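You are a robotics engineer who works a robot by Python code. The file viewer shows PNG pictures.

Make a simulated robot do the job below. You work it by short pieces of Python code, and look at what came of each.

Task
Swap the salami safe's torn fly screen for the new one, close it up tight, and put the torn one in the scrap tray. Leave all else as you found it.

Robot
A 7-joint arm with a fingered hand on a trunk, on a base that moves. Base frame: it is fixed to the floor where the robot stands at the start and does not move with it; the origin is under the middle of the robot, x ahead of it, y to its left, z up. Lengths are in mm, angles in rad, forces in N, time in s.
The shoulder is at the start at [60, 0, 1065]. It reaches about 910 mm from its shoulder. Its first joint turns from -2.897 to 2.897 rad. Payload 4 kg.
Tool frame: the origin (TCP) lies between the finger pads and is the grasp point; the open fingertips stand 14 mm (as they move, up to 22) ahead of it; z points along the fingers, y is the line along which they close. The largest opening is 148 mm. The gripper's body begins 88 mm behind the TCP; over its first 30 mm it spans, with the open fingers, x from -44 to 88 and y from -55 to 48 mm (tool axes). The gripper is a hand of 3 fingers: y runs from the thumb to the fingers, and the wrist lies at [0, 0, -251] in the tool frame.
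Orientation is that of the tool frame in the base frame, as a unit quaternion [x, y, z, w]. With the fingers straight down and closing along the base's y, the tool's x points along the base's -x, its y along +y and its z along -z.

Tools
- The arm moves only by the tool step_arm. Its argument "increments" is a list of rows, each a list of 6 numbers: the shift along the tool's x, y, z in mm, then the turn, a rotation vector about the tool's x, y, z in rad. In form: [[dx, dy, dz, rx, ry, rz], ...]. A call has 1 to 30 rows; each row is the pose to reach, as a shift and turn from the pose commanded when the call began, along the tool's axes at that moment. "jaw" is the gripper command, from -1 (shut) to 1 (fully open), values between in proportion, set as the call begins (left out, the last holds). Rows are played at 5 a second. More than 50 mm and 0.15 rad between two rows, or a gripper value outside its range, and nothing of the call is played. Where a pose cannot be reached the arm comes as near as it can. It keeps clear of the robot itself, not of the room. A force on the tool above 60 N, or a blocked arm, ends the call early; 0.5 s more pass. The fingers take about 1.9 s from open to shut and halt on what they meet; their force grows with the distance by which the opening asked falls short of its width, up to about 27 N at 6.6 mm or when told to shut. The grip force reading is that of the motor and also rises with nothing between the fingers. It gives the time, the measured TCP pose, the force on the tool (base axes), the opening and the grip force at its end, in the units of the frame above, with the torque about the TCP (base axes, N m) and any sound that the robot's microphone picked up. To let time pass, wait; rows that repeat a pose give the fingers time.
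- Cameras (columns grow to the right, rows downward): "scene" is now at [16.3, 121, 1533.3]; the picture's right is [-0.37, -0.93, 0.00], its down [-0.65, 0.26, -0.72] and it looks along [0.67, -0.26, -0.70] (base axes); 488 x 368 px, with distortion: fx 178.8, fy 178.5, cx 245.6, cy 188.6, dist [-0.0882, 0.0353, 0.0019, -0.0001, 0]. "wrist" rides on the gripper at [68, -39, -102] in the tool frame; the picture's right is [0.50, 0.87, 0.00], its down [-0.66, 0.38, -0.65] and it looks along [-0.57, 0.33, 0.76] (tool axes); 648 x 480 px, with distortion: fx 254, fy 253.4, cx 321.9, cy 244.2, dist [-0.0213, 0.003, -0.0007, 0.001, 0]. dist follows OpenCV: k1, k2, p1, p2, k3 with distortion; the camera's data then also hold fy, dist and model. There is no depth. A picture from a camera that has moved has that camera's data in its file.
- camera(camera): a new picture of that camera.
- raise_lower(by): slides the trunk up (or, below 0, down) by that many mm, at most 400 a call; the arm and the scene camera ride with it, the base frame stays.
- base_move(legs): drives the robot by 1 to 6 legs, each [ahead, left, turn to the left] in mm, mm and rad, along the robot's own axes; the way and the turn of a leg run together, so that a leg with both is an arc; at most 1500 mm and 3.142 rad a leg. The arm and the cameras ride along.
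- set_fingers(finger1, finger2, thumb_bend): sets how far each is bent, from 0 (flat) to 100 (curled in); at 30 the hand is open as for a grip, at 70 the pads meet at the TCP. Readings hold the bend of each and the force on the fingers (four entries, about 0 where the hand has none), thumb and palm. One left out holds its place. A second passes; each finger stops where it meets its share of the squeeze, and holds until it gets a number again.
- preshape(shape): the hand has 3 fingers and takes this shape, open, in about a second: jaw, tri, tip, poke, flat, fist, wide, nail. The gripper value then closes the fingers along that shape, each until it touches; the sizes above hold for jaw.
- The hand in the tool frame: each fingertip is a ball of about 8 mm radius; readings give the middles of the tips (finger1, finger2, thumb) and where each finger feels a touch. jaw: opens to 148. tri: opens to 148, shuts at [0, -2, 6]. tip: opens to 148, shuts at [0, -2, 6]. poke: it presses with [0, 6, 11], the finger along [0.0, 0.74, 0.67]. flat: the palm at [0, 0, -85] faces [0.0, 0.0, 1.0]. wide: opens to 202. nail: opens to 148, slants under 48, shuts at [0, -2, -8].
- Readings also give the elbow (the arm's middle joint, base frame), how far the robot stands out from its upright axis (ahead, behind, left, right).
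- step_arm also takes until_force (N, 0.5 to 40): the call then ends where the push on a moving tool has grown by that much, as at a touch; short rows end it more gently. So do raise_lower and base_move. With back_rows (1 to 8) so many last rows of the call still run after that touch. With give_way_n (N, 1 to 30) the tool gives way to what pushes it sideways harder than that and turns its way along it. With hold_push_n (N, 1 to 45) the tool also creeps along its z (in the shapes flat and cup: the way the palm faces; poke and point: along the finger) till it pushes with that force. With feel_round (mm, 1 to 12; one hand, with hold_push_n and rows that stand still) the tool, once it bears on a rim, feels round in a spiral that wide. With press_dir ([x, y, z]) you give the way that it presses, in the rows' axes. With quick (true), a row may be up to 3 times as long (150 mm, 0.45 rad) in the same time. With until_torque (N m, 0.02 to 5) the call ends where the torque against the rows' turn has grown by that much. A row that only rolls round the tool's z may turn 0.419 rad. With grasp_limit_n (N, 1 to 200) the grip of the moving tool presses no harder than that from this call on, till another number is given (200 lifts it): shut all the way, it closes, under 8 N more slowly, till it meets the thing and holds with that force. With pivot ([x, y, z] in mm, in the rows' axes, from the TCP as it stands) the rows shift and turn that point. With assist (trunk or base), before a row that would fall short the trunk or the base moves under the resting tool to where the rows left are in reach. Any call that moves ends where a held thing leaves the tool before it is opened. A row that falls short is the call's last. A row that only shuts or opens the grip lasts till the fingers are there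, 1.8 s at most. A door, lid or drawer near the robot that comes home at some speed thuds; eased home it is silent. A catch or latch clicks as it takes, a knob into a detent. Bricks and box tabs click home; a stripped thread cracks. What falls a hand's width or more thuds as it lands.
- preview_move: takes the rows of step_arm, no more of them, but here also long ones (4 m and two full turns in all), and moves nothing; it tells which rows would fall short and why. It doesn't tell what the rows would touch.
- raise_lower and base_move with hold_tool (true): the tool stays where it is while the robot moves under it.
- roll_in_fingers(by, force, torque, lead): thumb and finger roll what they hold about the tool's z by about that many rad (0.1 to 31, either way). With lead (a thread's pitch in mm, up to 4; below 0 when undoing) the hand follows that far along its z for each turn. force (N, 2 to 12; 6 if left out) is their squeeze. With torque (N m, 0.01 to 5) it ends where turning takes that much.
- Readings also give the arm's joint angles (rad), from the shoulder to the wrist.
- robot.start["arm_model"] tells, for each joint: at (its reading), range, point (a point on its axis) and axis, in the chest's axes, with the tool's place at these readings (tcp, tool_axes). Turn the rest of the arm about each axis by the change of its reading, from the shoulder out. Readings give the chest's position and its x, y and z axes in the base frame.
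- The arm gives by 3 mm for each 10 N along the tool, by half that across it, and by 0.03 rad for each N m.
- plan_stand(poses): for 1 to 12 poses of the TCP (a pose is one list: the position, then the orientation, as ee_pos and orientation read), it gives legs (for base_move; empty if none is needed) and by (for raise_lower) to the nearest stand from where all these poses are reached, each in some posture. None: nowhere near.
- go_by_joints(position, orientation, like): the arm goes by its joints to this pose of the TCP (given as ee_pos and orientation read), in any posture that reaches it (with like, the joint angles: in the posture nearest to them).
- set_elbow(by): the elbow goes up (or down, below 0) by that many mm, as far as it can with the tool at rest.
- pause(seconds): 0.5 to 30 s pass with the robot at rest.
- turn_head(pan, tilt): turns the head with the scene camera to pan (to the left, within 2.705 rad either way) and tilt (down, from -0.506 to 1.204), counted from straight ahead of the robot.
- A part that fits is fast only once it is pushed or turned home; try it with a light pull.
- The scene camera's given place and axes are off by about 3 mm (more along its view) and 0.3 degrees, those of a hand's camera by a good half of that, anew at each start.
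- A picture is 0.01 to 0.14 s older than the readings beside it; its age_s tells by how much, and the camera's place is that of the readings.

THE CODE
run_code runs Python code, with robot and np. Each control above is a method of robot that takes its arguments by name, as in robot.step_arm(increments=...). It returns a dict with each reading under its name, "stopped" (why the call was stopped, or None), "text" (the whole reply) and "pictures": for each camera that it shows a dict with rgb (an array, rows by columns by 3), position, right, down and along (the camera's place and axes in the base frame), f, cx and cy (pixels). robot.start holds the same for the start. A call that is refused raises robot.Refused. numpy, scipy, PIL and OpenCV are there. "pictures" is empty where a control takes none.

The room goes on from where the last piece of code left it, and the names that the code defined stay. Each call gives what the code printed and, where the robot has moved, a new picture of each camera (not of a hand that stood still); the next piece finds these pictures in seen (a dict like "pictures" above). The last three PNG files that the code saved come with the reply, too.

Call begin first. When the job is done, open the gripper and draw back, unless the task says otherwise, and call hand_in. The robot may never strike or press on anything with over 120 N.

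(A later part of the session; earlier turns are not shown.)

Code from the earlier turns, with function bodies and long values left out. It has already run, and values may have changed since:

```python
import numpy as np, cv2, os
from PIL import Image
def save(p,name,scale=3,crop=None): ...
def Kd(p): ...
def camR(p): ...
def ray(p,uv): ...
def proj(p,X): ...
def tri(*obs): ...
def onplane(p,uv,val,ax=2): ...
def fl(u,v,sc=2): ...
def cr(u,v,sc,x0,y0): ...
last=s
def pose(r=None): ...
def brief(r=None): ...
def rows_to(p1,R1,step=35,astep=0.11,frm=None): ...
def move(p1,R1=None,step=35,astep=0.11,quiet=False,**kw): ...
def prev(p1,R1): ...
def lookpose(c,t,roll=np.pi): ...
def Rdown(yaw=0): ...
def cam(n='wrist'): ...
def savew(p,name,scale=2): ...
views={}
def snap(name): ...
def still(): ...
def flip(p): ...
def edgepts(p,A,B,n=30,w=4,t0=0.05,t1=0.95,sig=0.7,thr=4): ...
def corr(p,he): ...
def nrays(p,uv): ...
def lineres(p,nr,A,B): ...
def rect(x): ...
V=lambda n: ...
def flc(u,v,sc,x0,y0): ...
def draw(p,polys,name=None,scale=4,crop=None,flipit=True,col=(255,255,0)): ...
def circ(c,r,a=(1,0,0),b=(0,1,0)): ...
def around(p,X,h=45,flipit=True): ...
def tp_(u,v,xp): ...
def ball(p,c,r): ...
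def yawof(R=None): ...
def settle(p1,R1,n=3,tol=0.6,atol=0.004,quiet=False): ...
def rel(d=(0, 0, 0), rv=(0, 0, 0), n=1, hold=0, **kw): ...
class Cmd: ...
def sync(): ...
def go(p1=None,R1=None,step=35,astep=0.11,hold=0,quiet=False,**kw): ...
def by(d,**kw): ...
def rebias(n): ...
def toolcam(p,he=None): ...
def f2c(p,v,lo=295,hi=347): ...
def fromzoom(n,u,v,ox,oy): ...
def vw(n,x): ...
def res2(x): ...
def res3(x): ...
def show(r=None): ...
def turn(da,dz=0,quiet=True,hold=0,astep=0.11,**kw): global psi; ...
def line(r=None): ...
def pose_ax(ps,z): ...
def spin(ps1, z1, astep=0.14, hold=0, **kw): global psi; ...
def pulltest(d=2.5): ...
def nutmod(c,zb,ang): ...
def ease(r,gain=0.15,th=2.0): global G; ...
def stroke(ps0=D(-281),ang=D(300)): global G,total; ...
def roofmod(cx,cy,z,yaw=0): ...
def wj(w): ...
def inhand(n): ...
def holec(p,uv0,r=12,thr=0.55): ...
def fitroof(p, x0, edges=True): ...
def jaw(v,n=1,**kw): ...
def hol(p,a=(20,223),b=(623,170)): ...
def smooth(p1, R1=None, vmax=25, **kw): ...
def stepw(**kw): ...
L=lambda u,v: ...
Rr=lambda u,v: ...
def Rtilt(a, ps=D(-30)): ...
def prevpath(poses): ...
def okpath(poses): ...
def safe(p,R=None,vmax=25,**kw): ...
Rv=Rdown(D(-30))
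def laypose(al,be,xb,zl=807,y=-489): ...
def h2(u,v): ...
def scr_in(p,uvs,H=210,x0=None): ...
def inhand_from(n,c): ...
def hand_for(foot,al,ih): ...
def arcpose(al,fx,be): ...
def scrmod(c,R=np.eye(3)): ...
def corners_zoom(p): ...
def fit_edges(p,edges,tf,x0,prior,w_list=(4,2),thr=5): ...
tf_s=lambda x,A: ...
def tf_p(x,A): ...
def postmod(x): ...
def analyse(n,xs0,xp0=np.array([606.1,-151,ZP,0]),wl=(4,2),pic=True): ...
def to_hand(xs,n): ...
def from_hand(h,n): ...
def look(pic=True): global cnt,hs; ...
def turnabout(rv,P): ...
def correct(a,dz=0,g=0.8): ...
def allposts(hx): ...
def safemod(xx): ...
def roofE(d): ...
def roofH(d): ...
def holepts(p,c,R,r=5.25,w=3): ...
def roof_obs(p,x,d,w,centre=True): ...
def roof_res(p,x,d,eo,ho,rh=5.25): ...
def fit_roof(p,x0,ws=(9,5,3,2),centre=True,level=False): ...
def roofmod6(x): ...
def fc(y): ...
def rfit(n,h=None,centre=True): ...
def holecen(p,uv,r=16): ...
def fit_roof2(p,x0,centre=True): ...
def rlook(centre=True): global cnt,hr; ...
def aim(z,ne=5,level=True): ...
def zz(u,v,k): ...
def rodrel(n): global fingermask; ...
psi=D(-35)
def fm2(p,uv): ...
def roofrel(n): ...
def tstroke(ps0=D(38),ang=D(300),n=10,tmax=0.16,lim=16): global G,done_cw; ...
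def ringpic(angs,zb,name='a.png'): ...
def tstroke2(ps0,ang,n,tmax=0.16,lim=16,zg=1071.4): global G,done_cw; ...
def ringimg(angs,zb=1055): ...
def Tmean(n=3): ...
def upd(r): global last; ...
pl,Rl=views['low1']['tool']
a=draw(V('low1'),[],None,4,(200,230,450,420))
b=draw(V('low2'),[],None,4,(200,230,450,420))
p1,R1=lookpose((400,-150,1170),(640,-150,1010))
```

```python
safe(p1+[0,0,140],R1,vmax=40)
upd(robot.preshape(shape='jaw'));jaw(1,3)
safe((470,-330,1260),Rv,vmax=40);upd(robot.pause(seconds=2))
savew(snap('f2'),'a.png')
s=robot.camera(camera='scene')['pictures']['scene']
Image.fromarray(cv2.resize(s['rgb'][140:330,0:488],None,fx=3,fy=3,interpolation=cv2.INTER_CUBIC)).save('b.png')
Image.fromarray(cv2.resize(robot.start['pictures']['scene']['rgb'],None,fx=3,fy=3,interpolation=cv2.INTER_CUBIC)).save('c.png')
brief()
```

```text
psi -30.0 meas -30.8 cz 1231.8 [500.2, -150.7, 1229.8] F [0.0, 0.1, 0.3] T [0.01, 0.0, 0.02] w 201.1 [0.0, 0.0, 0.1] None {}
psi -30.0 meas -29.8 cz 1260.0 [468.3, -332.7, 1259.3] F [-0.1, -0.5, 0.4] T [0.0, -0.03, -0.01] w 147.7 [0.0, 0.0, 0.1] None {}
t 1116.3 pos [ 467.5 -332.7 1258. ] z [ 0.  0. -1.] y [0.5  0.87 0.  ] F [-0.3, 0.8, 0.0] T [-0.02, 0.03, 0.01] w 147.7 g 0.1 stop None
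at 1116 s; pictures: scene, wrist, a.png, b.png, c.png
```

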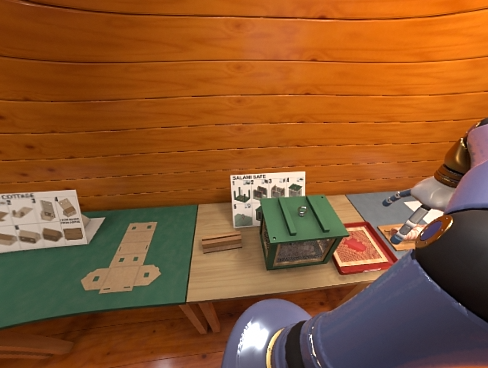

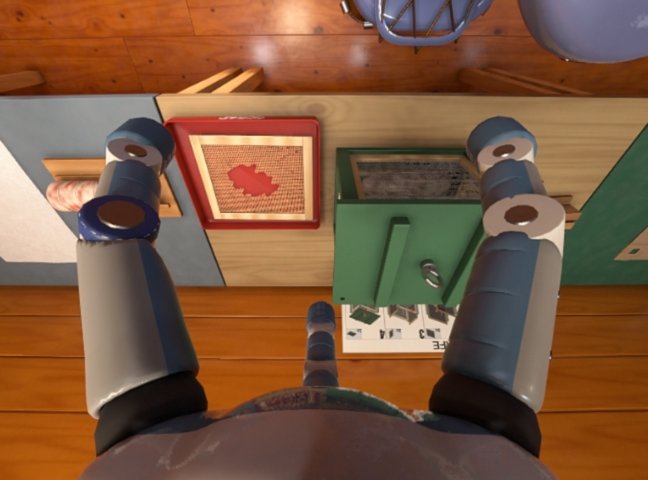

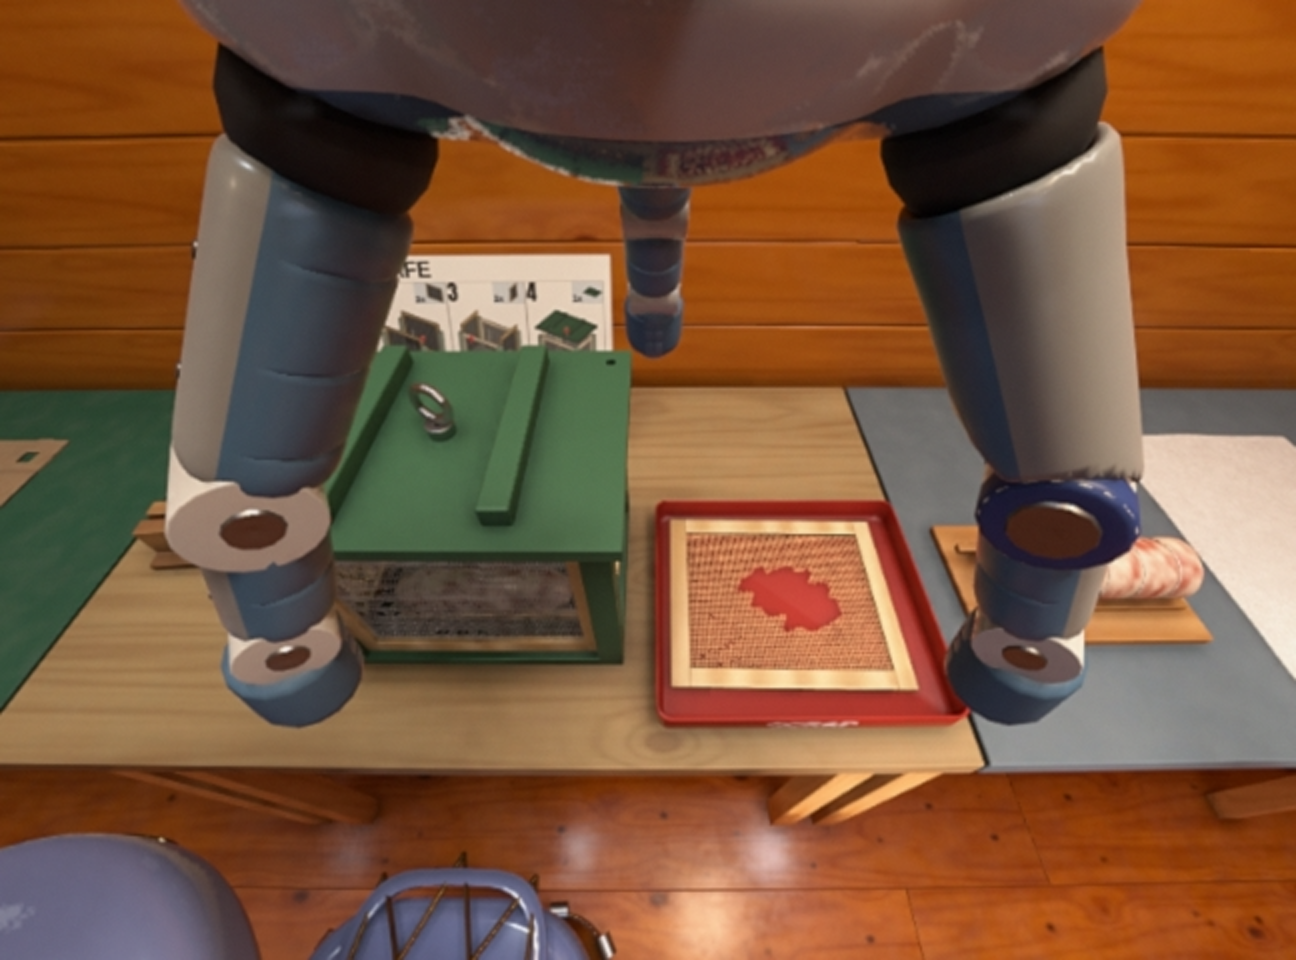

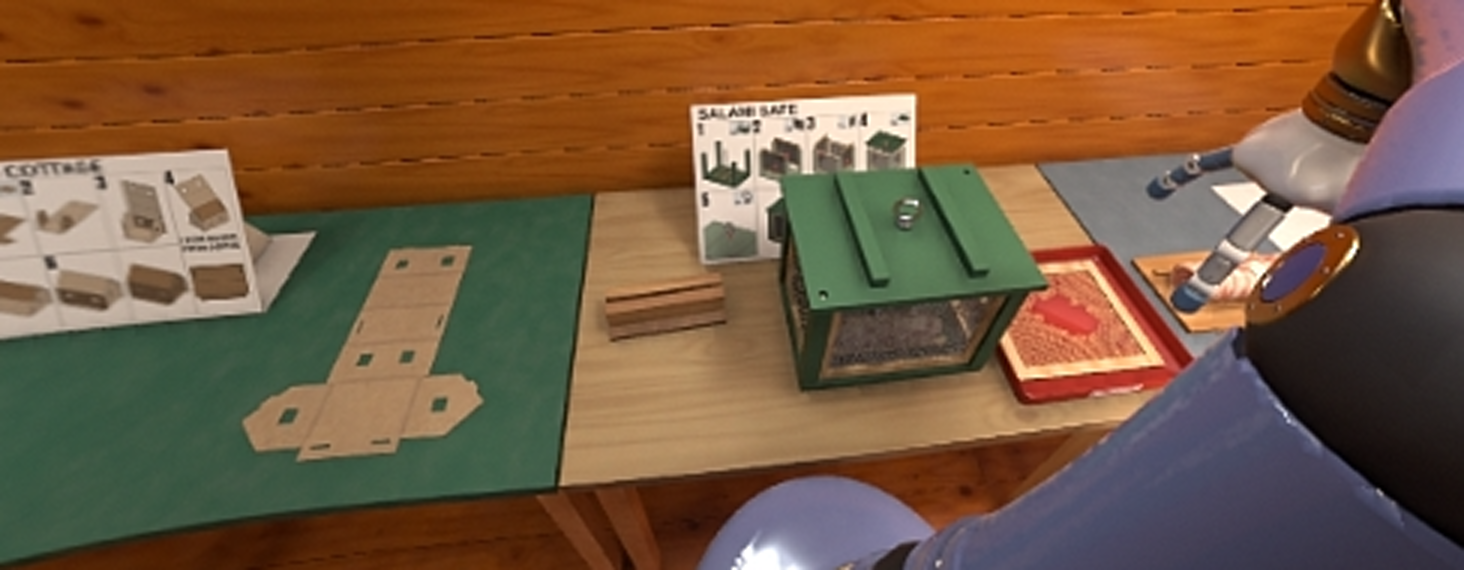

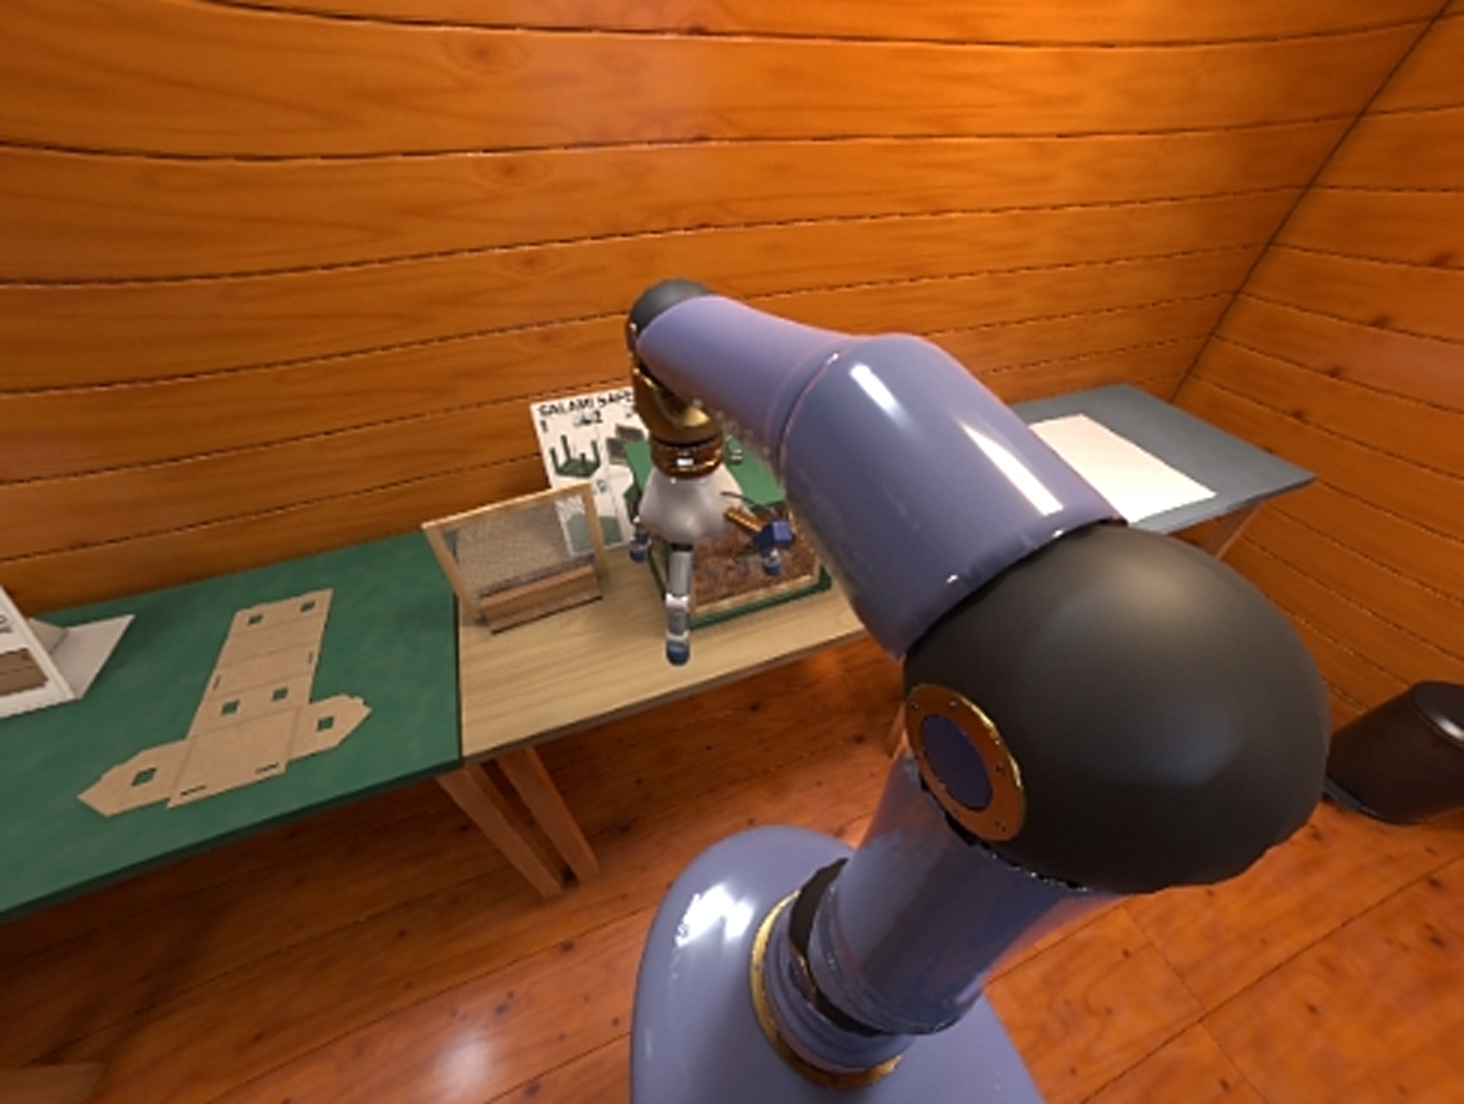

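Request:
hand_in()

```text
Handed in.
```

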